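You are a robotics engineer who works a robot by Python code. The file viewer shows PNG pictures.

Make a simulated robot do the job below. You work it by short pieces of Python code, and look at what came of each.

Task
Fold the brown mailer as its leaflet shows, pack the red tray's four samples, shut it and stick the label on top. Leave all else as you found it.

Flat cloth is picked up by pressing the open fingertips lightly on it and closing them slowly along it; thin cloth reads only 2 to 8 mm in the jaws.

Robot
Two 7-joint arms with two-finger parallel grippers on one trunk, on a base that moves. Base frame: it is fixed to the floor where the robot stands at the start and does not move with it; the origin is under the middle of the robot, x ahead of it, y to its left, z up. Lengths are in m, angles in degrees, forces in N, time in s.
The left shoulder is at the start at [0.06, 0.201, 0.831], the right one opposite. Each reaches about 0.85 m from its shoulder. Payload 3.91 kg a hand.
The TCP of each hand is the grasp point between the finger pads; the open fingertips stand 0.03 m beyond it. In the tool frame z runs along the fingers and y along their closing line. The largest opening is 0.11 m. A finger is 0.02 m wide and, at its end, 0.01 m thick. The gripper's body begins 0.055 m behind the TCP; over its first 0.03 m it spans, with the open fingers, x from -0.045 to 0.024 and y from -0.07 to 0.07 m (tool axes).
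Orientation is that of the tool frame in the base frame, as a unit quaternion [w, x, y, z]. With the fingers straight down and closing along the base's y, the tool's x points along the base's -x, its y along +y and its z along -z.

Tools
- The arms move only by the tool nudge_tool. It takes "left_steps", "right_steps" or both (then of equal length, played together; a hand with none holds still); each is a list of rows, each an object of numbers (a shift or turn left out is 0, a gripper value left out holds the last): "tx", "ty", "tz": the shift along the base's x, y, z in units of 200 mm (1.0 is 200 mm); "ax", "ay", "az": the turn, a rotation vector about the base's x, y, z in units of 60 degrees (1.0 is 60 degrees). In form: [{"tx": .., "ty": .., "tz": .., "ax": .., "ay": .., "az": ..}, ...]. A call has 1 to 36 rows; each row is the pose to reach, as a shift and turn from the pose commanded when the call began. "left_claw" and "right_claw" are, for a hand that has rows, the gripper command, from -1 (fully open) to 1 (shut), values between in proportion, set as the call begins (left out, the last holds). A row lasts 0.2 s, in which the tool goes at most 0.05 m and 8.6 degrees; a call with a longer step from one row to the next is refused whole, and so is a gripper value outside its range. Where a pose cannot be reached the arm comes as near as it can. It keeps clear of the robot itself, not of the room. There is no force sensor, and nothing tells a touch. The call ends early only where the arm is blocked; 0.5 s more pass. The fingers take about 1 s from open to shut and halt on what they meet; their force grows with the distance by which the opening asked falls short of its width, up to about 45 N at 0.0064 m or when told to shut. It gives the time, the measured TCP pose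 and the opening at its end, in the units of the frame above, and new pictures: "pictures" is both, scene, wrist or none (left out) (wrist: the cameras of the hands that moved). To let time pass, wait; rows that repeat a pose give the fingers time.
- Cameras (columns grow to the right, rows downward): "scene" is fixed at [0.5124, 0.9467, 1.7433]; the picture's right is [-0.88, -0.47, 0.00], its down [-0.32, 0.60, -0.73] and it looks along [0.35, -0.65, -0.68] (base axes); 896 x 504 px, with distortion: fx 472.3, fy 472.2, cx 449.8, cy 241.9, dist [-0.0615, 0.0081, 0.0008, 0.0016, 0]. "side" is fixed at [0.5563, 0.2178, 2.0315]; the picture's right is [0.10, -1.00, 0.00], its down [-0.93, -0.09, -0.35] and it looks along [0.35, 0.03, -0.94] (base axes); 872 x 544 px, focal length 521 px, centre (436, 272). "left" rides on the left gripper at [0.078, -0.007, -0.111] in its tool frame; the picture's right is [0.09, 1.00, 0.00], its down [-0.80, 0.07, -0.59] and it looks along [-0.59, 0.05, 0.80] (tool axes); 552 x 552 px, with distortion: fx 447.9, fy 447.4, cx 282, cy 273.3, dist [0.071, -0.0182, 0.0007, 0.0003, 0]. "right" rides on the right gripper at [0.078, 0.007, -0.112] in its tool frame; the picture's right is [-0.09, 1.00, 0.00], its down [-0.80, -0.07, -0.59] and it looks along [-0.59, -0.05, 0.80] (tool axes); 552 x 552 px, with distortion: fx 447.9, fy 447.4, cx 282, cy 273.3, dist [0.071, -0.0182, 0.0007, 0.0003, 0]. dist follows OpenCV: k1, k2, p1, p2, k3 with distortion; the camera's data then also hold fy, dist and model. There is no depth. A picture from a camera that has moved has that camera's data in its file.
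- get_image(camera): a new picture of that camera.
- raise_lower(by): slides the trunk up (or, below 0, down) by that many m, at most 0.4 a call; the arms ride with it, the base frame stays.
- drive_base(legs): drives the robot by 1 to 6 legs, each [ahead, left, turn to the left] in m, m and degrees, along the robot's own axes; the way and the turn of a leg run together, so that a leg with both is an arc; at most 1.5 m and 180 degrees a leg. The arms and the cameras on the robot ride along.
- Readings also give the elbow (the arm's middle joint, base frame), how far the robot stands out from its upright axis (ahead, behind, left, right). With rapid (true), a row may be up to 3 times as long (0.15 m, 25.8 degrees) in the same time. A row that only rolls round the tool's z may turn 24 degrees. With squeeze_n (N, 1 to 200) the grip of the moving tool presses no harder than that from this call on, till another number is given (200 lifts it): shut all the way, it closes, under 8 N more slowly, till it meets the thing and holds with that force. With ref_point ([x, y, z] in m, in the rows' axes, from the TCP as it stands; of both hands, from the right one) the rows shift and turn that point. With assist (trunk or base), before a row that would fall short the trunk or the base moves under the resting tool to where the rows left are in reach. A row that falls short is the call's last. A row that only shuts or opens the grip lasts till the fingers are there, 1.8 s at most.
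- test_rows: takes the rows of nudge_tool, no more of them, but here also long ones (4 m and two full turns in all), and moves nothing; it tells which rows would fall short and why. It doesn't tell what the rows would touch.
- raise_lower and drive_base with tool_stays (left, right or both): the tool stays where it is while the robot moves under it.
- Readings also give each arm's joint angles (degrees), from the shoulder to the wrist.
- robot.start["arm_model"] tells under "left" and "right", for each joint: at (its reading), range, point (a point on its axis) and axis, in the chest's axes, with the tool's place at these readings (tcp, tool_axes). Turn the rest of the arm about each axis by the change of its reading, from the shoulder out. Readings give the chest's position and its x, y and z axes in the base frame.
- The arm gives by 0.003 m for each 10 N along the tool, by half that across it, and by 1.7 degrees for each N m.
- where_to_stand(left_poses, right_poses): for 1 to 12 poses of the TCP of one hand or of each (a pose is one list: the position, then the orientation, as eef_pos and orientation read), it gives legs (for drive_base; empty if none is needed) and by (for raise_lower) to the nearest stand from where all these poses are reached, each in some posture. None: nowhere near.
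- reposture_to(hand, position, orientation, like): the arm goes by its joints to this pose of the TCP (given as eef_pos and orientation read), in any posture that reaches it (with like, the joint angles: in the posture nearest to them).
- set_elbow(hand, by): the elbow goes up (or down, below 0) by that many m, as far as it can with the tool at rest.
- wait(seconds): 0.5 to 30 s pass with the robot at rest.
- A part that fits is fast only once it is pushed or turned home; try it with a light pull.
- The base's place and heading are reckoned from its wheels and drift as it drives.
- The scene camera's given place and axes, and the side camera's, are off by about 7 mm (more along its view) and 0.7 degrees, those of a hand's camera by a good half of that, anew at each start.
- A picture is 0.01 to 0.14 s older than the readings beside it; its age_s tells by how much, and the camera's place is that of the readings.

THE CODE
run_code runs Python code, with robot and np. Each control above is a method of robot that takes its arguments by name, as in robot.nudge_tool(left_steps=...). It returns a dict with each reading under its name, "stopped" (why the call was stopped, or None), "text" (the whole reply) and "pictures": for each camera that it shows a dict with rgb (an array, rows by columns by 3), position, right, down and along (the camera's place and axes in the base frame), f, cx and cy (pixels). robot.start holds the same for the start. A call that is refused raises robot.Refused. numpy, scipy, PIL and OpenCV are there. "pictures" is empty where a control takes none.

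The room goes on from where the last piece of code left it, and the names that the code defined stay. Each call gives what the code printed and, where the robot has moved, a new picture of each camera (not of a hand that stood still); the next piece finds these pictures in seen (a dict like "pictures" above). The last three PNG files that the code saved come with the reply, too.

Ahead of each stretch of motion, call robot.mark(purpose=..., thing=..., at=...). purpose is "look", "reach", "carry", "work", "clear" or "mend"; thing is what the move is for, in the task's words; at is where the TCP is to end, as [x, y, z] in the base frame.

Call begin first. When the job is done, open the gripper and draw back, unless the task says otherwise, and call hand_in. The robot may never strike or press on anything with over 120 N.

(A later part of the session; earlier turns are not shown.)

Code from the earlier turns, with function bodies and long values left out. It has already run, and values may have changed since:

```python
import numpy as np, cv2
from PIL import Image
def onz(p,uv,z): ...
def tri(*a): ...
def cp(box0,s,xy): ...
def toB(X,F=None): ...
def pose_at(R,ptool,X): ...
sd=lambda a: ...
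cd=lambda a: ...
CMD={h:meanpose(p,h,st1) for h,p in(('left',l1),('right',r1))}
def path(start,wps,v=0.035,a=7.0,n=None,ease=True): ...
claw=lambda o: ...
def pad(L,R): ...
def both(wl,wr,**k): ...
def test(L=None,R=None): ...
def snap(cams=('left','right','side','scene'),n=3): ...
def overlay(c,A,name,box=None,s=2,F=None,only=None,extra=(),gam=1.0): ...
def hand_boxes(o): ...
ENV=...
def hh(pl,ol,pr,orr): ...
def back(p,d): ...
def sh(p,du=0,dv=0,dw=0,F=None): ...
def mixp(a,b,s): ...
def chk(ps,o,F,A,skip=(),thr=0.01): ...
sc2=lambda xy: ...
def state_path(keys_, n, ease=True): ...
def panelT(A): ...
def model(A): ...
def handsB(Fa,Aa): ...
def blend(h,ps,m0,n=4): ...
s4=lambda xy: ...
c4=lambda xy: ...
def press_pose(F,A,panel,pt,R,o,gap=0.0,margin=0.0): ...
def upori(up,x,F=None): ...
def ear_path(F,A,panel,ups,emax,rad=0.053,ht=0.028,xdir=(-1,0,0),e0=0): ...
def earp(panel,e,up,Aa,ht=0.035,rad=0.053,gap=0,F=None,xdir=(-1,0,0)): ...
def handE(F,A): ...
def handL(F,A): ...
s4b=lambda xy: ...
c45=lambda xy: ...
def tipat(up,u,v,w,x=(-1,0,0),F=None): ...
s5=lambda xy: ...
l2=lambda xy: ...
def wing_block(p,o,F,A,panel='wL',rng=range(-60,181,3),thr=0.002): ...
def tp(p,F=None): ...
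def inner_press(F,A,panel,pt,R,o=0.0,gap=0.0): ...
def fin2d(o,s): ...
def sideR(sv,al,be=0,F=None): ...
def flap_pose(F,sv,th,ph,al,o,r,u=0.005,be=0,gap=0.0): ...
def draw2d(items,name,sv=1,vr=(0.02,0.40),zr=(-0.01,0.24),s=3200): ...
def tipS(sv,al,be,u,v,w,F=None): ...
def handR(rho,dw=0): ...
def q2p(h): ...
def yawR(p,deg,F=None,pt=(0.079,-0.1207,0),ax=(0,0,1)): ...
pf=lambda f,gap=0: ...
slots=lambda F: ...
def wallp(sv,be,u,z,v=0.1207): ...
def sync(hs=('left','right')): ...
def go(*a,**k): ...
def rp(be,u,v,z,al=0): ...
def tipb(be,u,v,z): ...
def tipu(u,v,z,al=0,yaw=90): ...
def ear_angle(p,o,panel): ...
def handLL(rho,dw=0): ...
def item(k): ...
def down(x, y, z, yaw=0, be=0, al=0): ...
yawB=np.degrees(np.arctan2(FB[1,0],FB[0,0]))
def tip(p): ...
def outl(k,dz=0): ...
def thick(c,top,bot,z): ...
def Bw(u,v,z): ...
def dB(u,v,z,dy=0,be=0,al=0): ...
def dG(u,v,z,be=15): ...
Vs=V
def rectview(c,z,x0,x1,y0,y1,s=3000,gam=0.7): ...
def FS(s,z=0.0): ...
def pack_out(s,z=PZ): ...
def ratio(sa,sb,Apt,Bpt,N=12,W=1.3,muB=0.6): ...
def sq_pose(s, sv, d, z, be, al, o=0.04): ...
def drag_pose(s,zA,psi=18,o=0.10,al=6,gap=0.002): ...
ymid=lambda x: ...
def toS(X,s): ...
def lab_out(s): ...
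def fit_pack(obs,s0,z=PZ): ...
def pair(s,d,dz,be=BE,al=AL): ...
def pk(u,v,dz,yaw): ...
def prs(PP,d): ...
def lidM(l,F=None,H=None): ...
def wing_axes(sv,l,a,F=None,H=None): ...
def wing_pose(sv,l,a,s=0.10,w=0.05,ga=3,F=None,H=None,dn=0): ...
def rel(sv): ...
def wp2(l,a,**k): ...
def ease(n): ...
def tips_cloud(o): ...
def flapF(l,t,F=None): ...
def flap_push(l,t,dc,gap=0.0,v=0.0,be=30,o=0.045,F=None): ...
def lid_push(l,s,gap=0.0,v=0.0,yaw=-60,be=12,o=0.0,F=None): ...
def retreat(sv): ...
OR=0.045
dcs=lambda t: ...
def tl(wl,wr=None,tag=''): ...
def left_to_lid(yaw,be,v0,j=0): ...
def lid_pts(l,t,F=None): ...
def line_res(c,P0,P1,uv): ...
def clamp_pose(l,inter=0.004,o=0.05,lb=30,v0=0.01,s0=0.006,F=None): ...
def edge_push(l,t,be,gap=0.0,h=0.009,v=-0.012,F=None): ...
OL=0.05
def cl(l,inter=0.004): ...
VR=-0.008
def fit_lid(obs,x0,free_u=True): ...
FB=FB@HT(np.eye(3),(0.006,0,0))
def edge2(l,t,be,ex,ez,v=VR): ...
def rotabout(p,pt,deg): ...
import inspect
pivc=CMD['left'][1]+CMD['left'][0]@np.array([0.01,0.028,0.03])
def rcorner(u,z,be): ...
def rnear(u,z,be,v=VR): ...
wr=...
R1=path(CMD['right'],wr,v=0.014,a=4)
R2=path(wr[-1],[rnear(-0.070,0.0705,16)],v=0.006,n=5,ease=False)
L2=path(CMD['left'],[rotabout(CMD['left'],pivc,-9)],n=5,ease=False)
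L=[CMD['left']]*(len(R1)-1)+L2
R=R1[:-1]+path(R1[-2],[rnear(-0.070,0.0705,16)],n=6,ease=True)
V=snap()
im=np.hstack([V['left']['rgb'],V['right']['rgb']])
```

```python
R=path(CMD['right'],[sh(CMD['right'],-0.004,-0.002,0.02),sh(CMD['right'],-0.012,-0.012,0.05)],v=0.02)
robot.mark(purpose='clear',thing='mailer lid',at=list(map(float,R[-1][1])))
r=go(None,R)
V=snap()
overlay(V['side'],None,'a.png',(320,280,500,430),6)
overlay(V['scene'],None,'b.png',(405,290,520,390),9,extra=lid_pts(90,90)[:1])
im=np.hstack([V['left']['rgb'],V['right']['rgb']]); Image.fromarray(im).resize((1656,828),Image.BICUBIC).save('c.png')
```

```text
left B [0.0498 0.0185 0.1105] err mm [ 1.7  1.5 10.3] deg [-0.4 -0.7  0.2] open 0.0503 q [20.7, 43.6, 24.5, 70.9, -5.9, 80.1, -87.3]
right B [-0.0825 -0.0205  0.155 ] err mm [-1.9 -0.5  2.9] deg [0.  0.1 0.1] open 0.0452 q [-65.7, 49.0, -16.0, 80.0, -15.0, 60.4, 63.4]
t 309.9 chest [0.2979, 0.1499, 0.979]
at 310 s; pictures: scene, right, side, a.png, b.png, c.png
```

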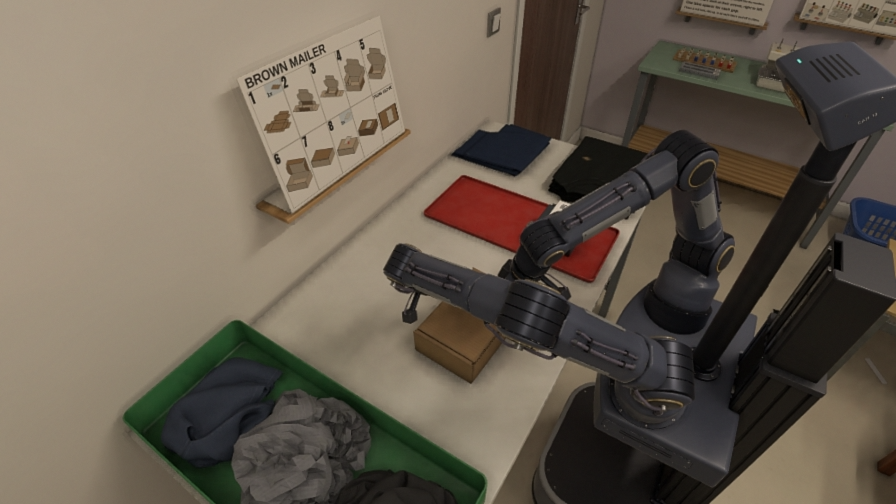

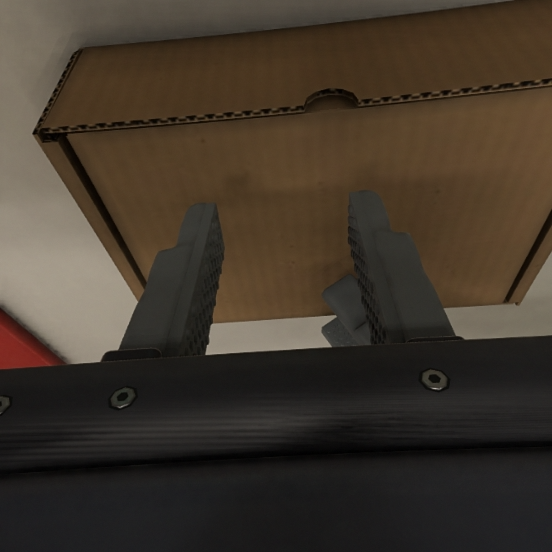

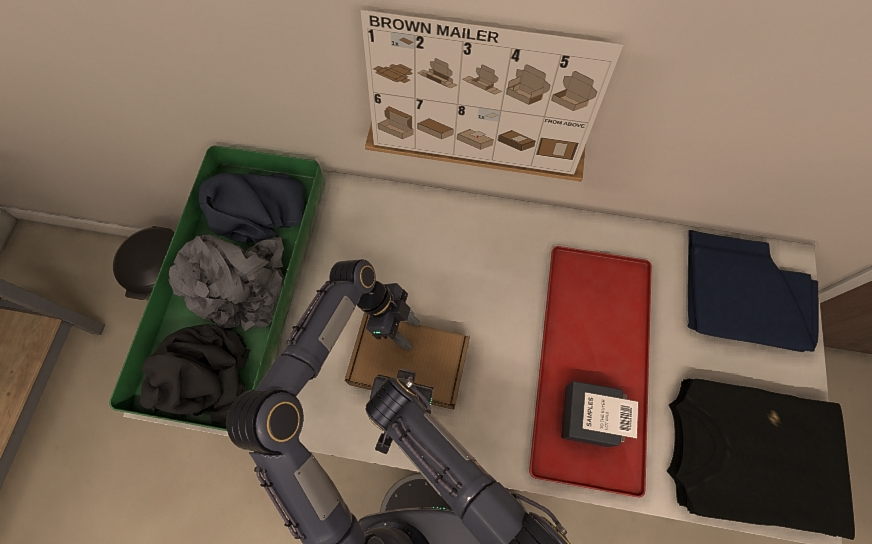

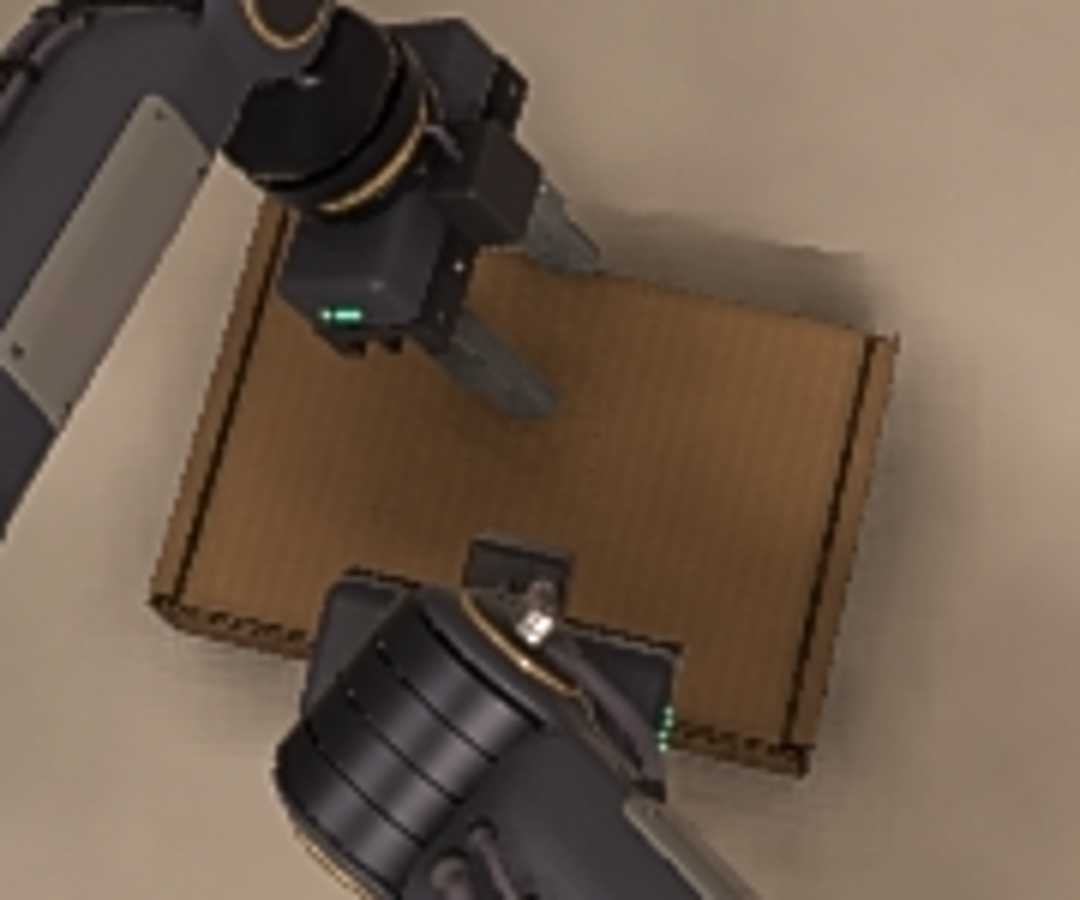

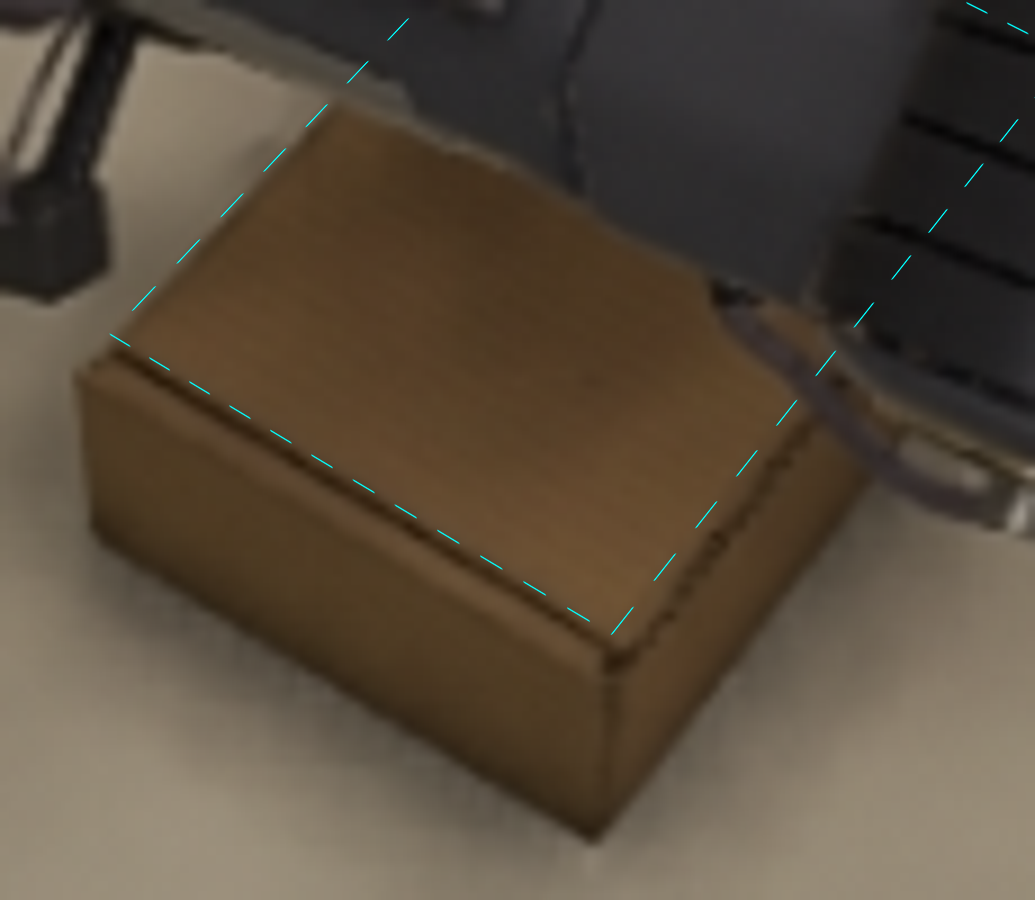

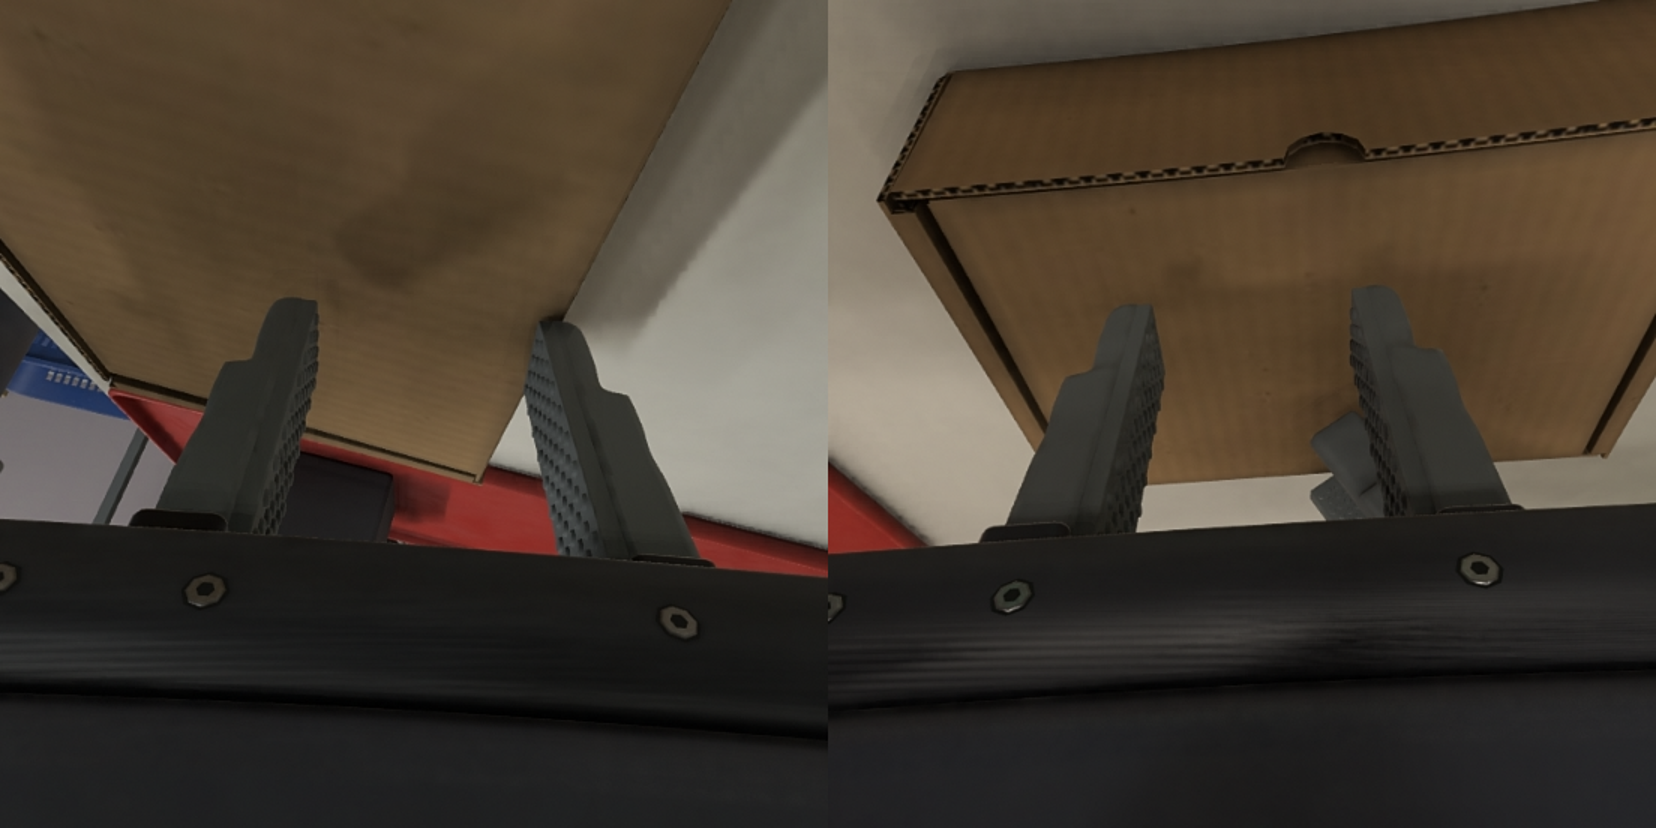

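```python
V=snap(('side','scene'),12)
overlay(V['side'],None,'a.png',(545,365,665,465),9,gam=0.7)
overlay(V['side'],None,'b.png',(405,95,605,185),8)
overlay(V['scene'],None,'c.png',(290,80,420,190),9)
print(ENV)
```

```text
{'table': ((-0.199, 0.6), (-1, 0.7), (-0.05, -0.002)), 'bin': ((-0.18, 0.52), (0.328, 0.66), (-0.01, 0.088)), 'tray': ((-0.197, 0.365), (-0.535, -0.288), (-0.01, 0.009)), 'disp': ((-0.088, 0.035), (-0.5, -0.352), (0, 0.079)), 'shirt': ((0.155, 0.345), (-0.44, -0.308), (0, 0.017)), 'blue': ((-0.17, -0.11), (-0.455, -0.365), (0, 0.013)), 'pile': ((-0.17, 0.2), (-1, -0.58), (0, 0.045))}
at 310 s; pictures: a.png, b.png, c.png
```

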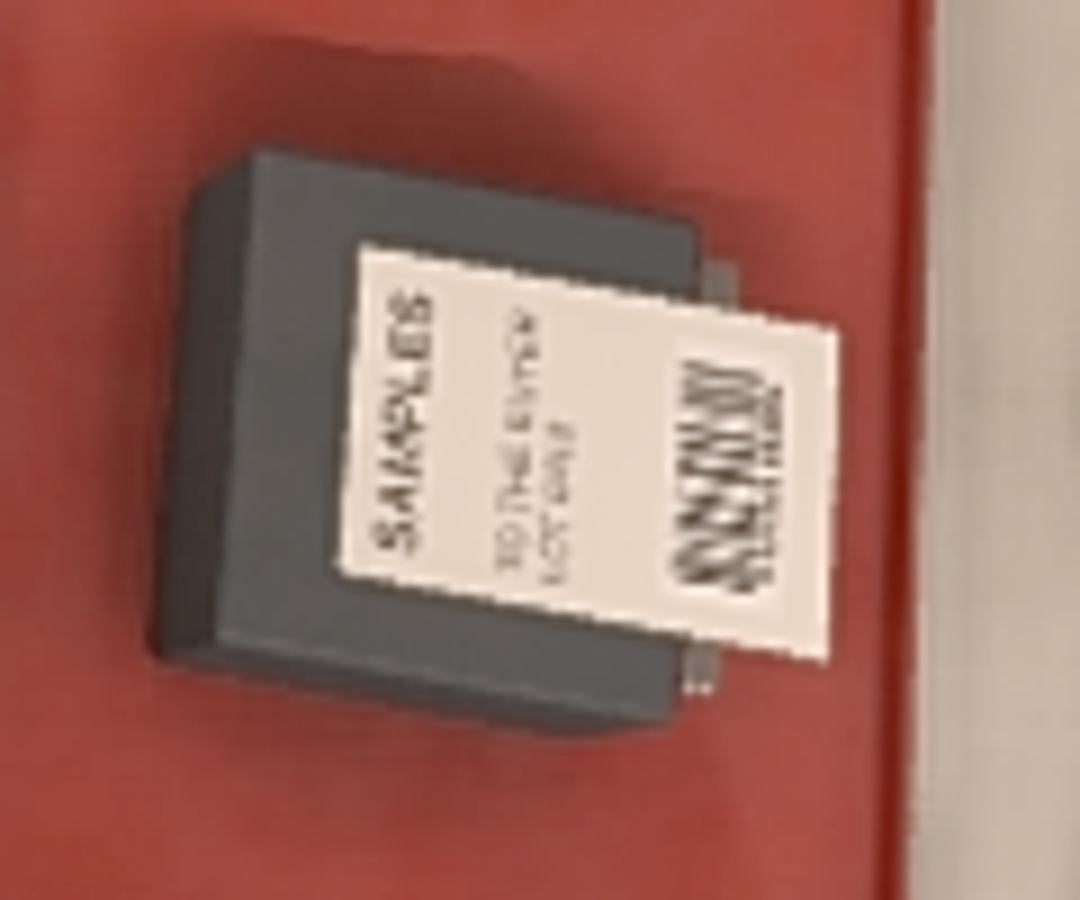

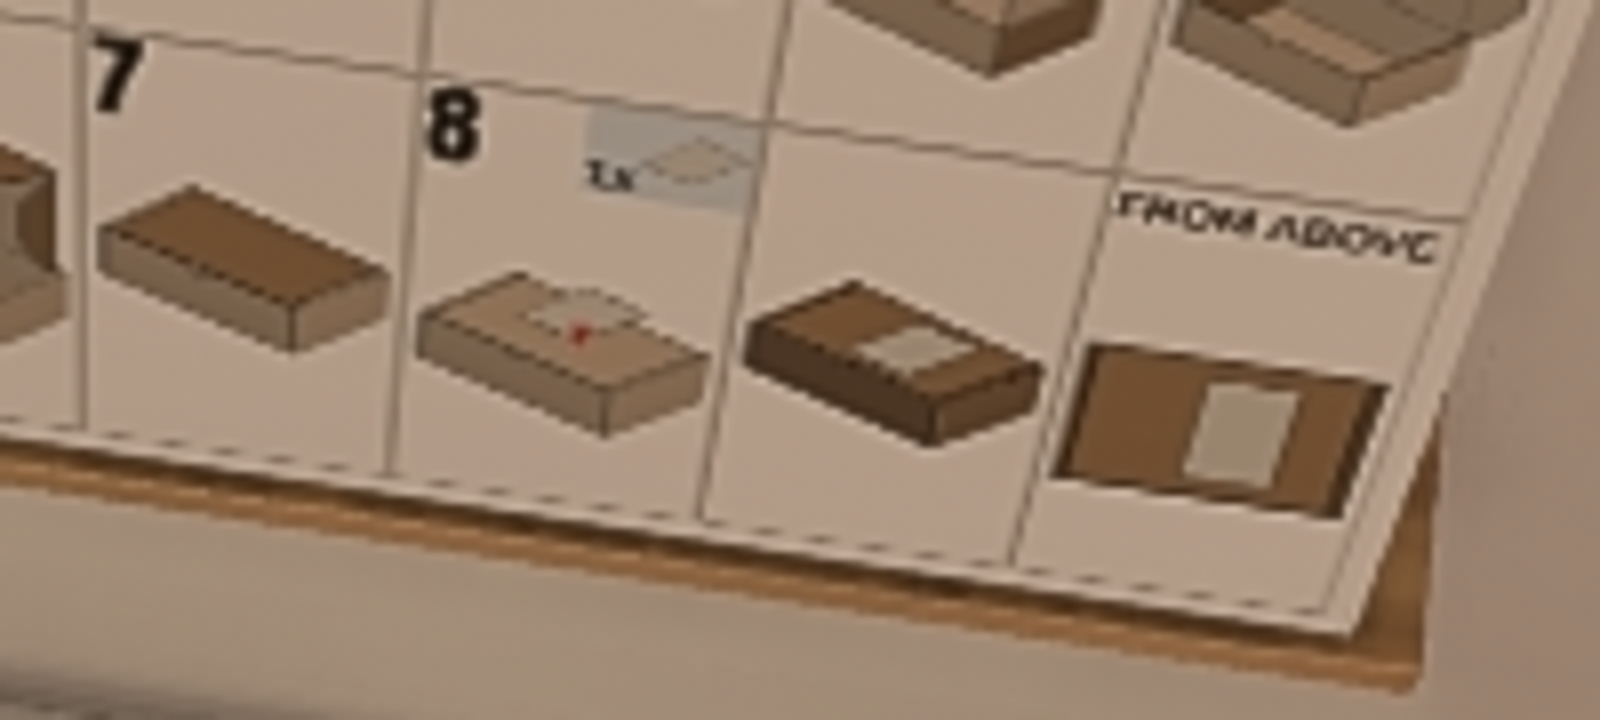

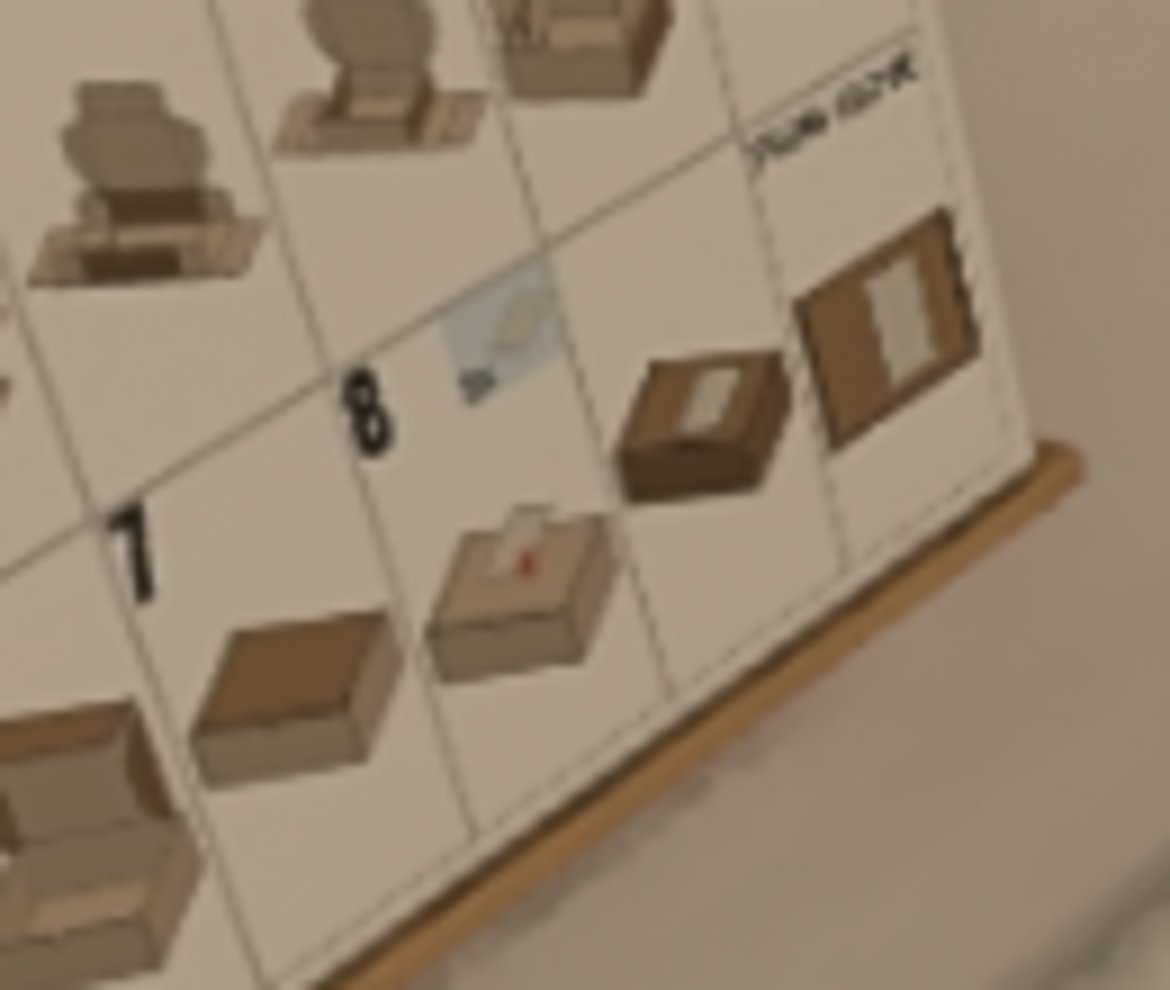

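```python
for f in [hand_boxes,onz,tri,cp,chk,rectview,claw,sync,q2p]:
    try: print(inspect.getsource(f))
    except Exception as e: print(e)
b0=(545,365)
for nm,xy in dict(tl=(360,241),tr=(840,329),br=(829,663),bl=(336,572),d1=(255,148),d2=(698,222),d3=(678,718),d4=(215,640),bar1=(737,264),bar2=(714,694)).items():
    uv=cp(b0,9,xy); print(nm,np.round(onz(V['side'],uv,0.877),4))
am=robot.start['arm_model']['right']; print(am)
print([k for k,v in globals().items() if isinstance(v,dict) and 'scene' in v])
```

```text
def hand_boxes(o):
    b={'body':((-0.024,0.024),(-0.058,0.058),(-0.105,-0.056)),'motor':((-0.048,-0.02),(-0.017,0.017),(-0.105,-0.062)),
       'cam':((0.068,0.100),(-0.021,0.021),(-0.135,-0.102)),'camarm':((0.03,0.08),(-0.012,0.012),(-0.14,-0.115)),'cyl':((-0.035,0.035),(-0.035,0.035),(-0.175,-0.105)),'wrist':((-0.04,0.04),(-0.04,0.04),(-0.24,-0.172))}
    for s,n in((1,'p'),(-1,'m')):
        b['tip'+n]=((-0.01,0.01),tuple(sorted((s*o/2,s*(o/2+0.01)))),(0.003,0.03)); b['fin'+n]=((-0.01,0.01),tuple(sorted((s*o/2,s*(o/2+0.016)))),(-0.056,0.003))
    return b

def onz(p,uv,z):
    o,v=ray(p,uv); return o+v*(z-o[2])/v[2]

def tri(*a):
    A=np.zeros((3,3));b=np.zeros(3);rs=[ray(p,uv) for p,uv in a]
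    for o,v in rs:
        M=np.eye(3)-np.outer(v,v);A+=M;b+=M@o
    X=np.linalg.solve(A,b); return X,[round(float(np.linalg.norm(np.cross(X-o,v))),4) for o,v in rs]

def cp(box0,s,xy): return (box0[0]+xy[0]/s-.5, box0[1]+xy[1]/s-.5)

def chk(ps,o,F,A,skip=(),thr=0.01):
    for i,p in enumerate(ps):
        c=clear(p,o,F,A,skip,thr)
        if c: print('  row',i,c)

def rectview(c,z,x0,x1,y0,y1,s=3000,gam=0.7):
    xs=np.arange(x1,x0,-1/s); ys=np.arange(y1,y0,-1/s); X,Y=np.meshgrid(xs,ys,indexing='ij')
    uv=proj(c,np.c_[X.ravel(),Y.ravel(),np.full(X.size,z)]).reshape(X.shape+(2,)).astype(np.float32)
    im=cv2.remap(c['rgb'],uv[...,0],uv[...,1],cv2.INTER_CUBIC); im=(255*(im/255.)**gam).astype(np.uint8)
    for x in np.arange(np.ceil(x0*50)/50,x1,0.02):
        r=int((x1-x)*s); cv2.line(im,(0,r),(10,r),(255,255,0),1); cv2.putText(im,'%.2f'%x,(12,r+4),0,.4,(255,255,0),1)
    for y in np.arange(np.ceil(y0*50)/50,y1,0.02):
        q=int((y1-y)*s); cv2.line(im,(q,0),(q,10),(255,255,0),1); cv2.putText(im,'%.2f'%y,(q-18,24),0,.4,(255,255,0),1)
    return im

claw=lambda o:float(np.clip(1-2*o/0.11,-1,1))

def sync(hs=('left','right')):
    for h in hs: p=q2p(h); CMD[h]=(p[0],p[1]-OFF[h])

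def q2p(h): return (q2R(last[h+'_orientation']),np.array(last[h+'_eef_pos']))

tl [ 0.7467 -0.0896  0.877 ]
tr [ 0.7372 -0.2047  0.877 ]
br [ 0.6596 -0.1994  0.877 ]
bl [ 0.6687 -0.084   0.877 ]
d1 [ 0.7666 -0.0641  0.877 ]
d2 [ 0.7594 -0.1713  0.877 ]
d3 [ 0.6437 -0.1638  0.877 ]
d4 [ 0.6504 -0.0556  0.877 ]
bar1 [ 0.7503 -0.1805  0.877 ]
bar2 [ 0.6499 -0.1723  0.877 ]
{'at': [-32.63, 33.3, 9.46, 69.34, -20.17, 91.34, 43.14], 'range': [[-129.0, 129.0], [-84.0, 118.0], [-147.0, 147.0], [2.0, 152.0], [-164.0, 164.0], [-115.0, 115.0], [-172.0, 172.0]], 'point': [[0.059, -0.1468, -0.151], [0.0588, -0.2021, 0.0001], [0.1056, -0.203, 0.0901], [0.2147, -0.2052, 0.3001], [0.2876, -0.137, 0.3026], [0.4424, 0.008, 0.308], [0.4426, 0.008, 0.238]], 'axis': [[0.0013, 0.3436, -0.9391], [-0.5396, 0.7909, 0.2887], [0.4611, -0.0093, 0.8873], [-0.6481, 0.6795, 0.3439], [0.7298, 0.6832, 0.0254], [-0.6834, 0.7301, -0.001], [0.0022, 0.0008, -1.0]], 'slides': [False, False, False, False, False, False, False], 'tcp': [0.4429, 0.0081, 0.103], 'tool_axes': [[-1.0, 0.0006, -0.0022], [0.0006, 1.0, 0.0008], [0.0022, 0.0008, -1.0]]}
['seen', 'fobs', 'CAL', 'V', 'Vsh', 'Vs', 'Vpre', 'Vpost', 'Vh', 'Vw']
at 310 s; pictures: none, as the robot has not moved
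```

```python
def lab_pose(E,yaw,th,dep=0.018,back=0.0,dz=0.0):
    # E: centre of the label's free end; yaw: heading of label's long axis (deg from +x); th: pitch down; fingertips dep inside the end
    a=np.array([cd(yaw),sd(yaw),0]); z=a*cd(th)-np.array([0,0,sd(th)]); y=a*sd(th)+np.array([0,0,cd(th)]); R=np.c_[np.cross(y,z),y,z]
    return pose_at(R,(0,0,0.03-dep/2+back),np.array(E)+a*dep/2+[0,0,dz])
E0=np.array([0.6984,-0.202,0.877]); yawL=85.4
pre=lab_pose(E0,yawL,17,back=0.045); gr=lab_pose(E0,yawL,15)
print(pre[1],gr[1],tip(pre))
cur=CMD['right']
m1=(mixp(cur,pre,0.3)[0],np.array([0.69,0.10,0.985])); m2=(mixp(cur,pre,0.65)[0],np.array([0.69,-0.13,0.985])); m3=(mixp(cur,pre,0.92)[0],np.array([0.692,-0.25,0.94]))
R=path(cur,[m1,m2,m3,pre],v=0.04,a=7)
test(None,R+[gr])
ENV2={k:v for k,v in ENV.items() if k not in('shirt','blue')}; ENV=ENV2
chk(R+[gr],0.03,FB,None,thr=0.02)
pl=lab_pose(Bw(-0.06,-0.023,0.0738+0.02),yawB,10)
up=(gr[0],gr[1]+[0,0,0.08])
mid=(mixp(gr,pl,0.5)[0],np.array([0.68,0.03,0.98]))
test(None,[m1,m2,m3,pre,gr,up,mid,sh(pl,0,0,0.04),pl])
```

```text
[ 0.6941 -0.2559  0.8963] [ 0.6975 -0.2132  0.8824] [ 0.6964 -0.2273  0.8875]
18 rows: every row is in reach
  row 16 {'body/pile': 11}
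  row 17 {'body/pile': -1, 'tipp/disp': 9, 'finp/disp': 16, 'tipm/disp': -22, 'finm/disp': 3}
9 rows: every row is in reach
at 310 s; pictures: scene, side
```

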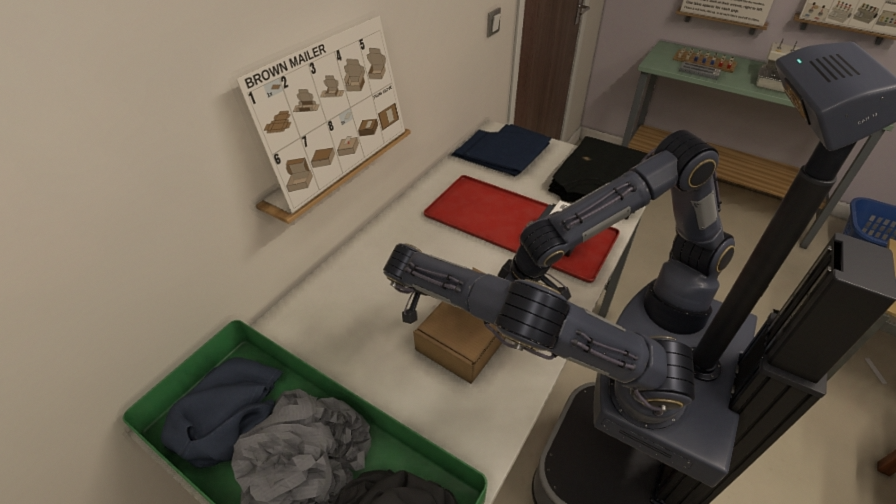

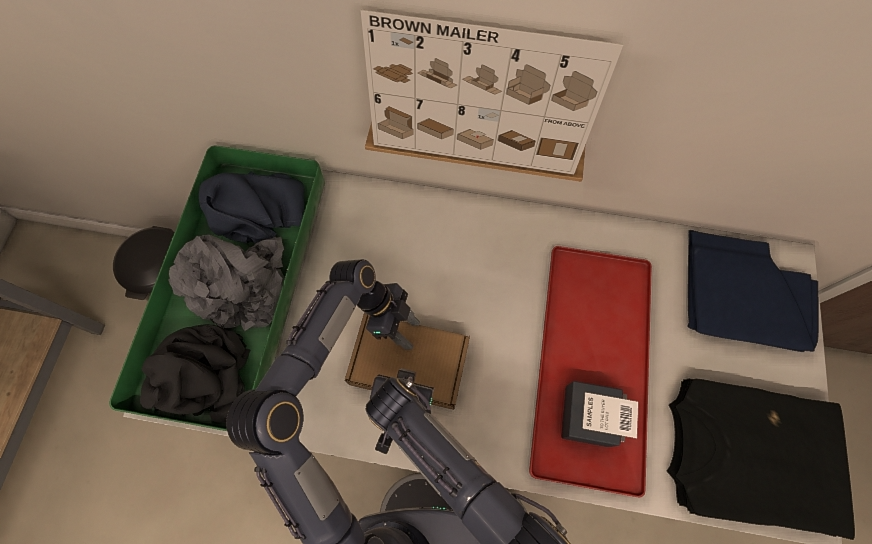

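```python
Image.fromarray(np.hstack([rectview(V['side'],z,0.55,0.85,-0.42,-0.14,s=2500,gam=0.45) for z in (0.80,0.845)])).save('a.png')
overlay(V['scene'],None,'b.png',(520,120,680,260),7,gam=0.45)
for k in ['Vsh','Vs','Vpre','Vpost','Vh','Vw']:
    print(k,list(globals()[k].keys()))
overlay(Vs['scene'],None,'c.png',(520,120,680,280),6,gam=0.45)
```

```text
Vsh ['right', 'side', 'scene']
Vs ['side', 'scene']
Vpre ['left', 'right', 'side', 'scene']
Vpost ['left', 'right', 'side', 'scene']
Vh ['left', 'right', 'side', 'scene']
Vw ['left', 'right', 'side', 'scene']
at 310 s; pictures: a.png, b.png, c.png
```

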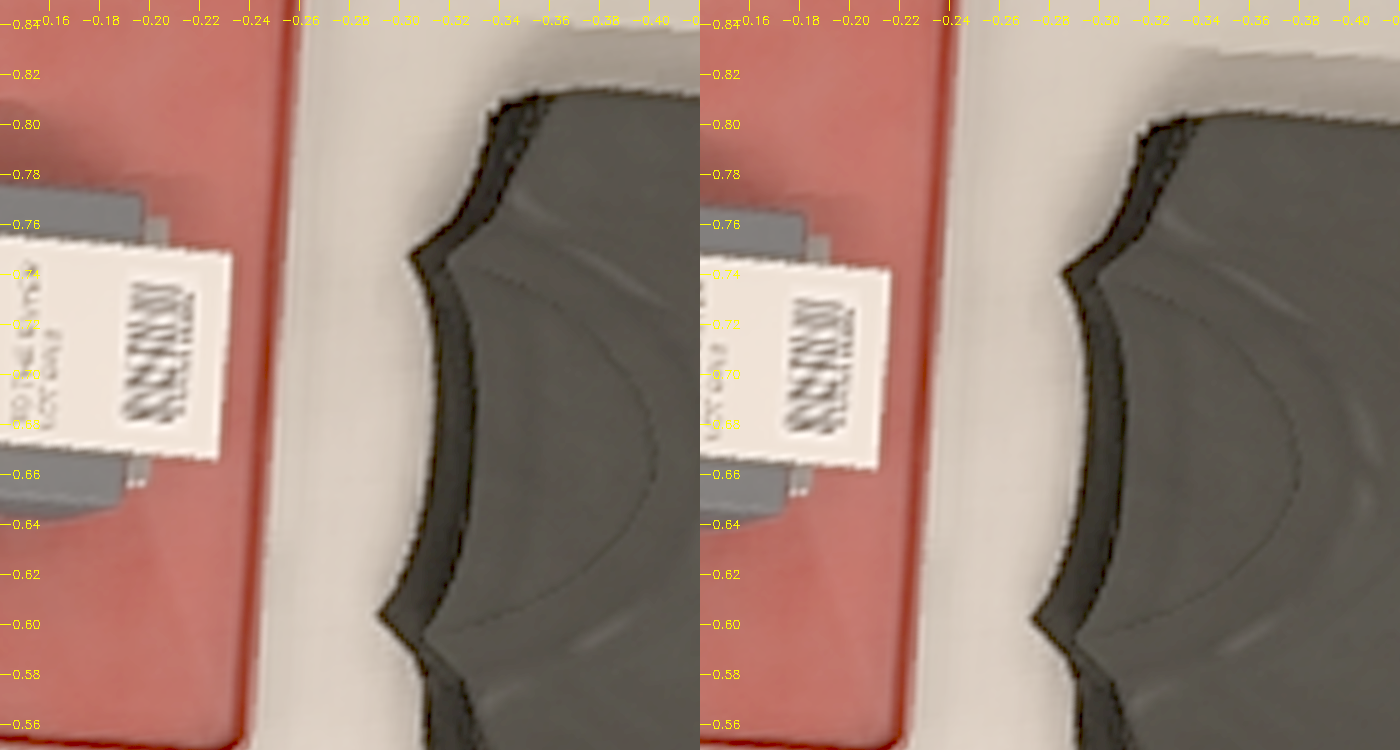

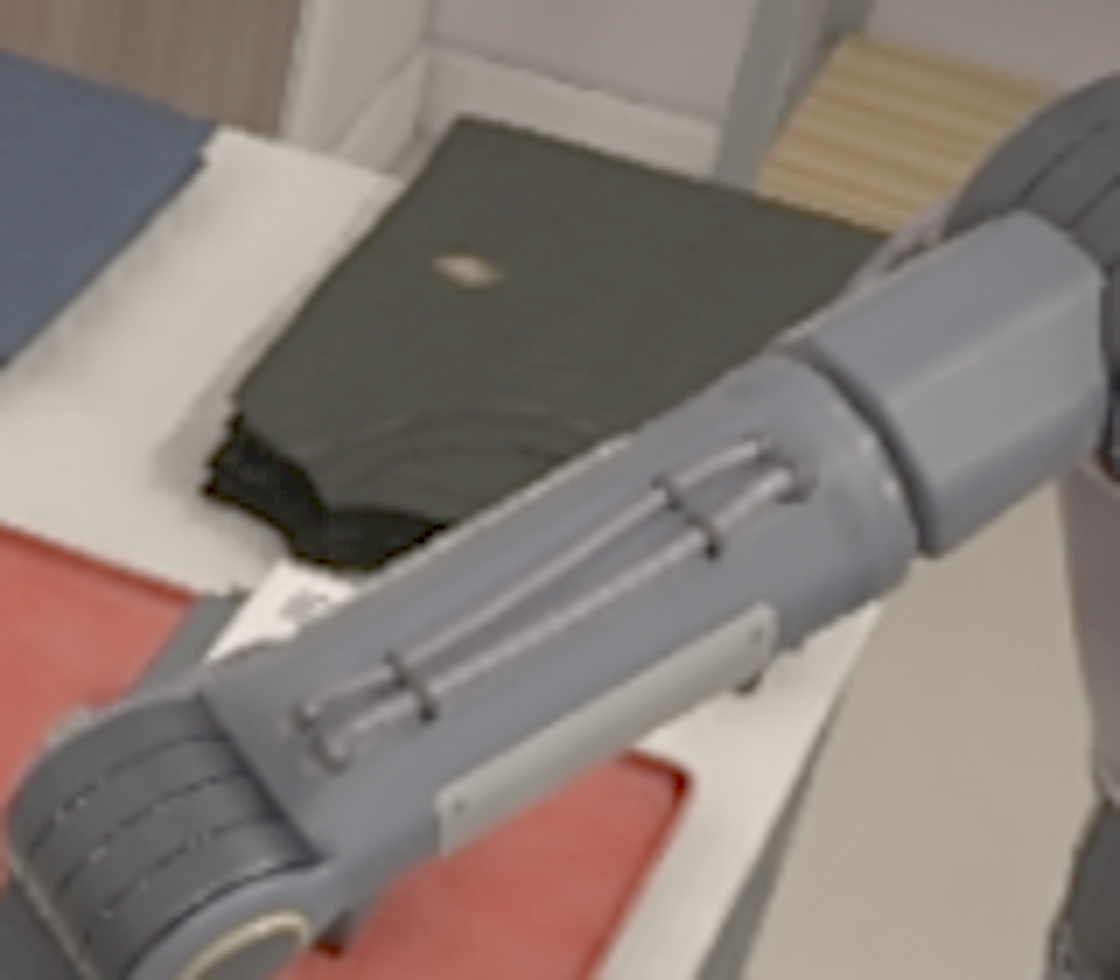

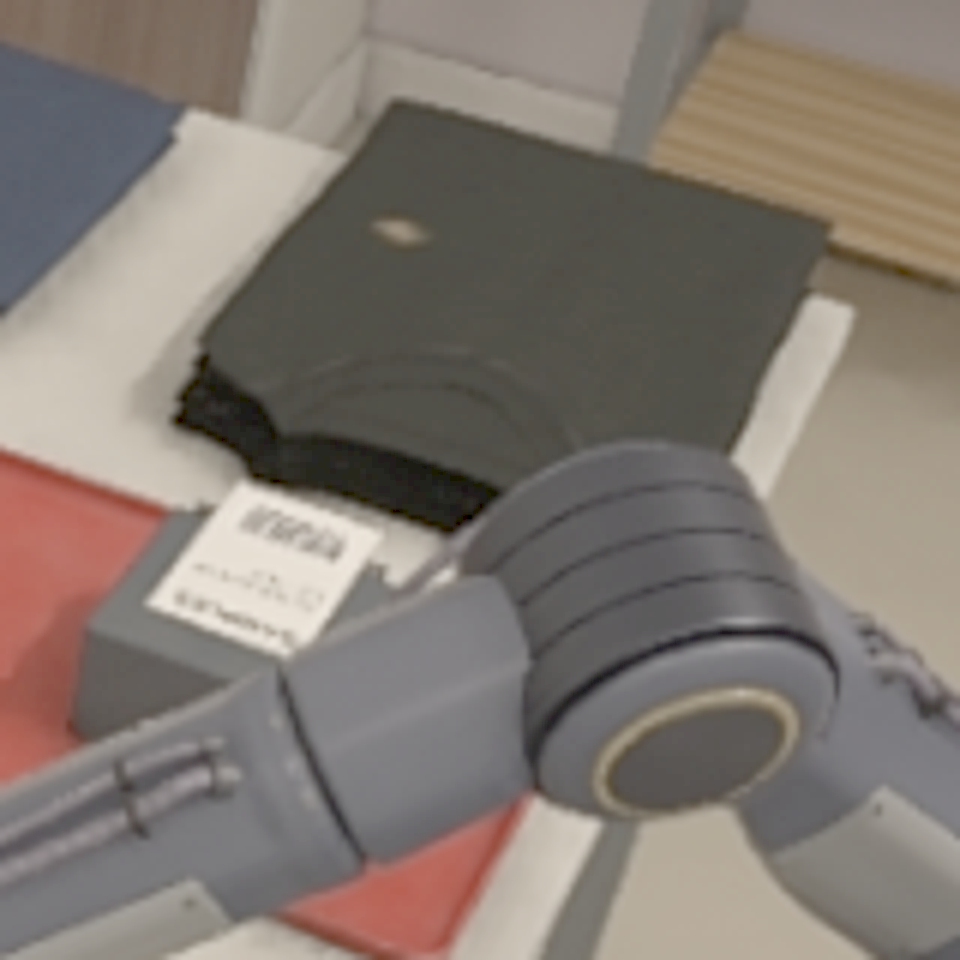

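```python
for nm,a,b in [('tr',(840,329),(243,480)),('br',(829,663),(383,528)),('tl',(360,241),(145,605))]:
    print(nm,tri((V['side'],cp(b0,9,a)),(Vs['scene'],cp((520,120),6,b))))
pre=lab_pose(E0,yawL,18,back=0.05,dz=0.0)
cur=CMD['right']
m1=(mixp(cur,pre,0.3)[0],np.array([0.695,0.10,0.985])); m2=(mixp(cur,pre,0.68)[0],np.array([0.693,-0.13,0.98])); m3=(mixp(cur,pre,0.93)[0],np.array([0.693,-0.255,0.935]))
# left: lift off to a standby over the box's left rear
print((FB[:3,:3].T@CMD['left'][0]).round(2), toB(tip(CMD['left'])))
lst=dB(0.035,0.075,0.155,-90,25)
print((FB[:3,:3].T@lst[0]).round(2))
l1=(mixp(CMD['left'],lst,0.15)[0],sh(CMD['left'],0.0,0.008,0.035)[1])
R=path(cur,[m1,m2,m3,pre],v=0.04,a=7); L=path(CMD['left'],[l1,lst],v=0.018,a=4)
test(L,R); chk(R,0.03,FB,None,thr=0.02)
print([hh(a,0.05,b,0.045) for a,b in zip(*pad(L,R))][:6])
```

```text
tr (array([ 0.7357, -0.2037,  0.8801]), [0.0011, 0.0011])
br (array([ 0.6601, -0.1979,  0.881 ]), [0.0009, 0.0009])
tl (array([ 0.746 , -0.0892,  0.8789]), [0.0003, 0.0003])
[[-0.11  0.98 -0.18]
 [ 0.86  0.   -0.52]
 [-0.5  -0.21 -0.84]] [0.0427 0.0016 0.0751]
[[ 0.    1.    0.  ]
 [ 0.91  0.   -0.42]
 [-0.42  0.   -0.91]]
17 rows: every row is in reach
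  row 16 {'body/pile': 15}
[72, 79, 99, 130, 169, 214]
at 310 s; pictures: scene, side
```

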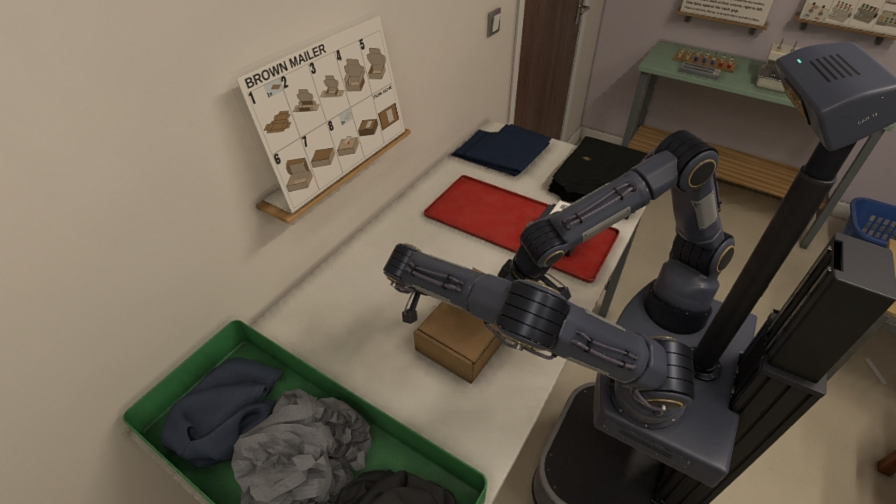

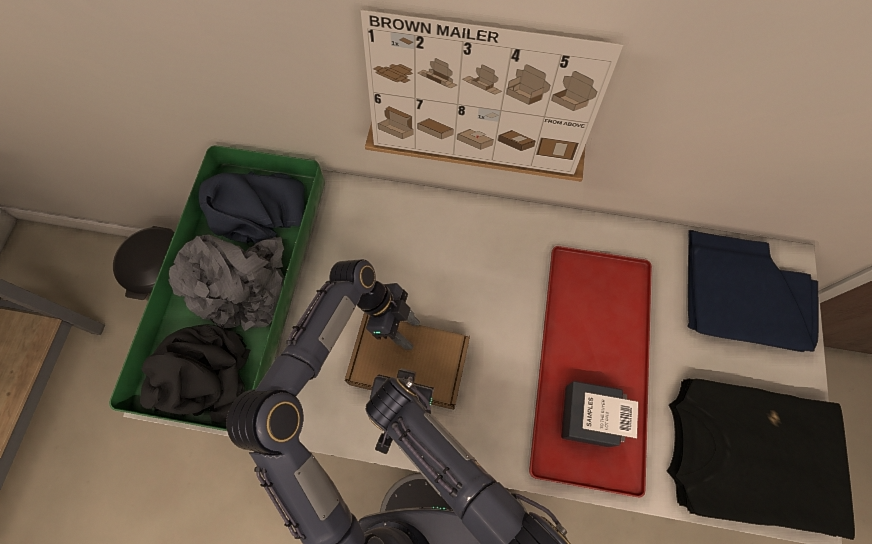

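```python
E0=np.array([0.698,-0.201,0.879]); pre=lab_pose(E0,yawL,18,back=0.05,dz=-0.001)
R=path(cur,[m1,m2,m3,pre],v=0.04,a=7)
robot.mark(purpose='reach',thing='label',at=list(map(float,R[-1][1])))
r=go(L,R,ro=0.03)
print(r['right_elbow'] if 'right_elbow' in r else [k for k in r])
V=snap()
overlay(V['right'],None,'a.png',None,2,gam=0.7)
overlay(V['side'],None,'b.png',(520,340,760,500),5,gam=0.7)
```

```text
left B [0.0346 0.0891 0.1851] err mm [-0.4  1.4  2.9] deg [0.3 0.2 0. ] open 0.0502 q [25.6, 30.6, 25.2, 72.2, -8.1, 81.5, -95.3]
right B [-0.0193 -0.5688  0.1009] err mm [-1.6  0.2  2. ] deg [-0.2  0.2  0.2] open 0.0299 q [32.4, 43.2, -20.6, 74.1, 44.6, 108.6, -55.6]
t 314.3 chest [0.2964, 0.1489, 0.9794]
[0.52, -0.2707, 1.1682]
at 314 s; pictures: scene, right, left, side, a.png, b.png
```

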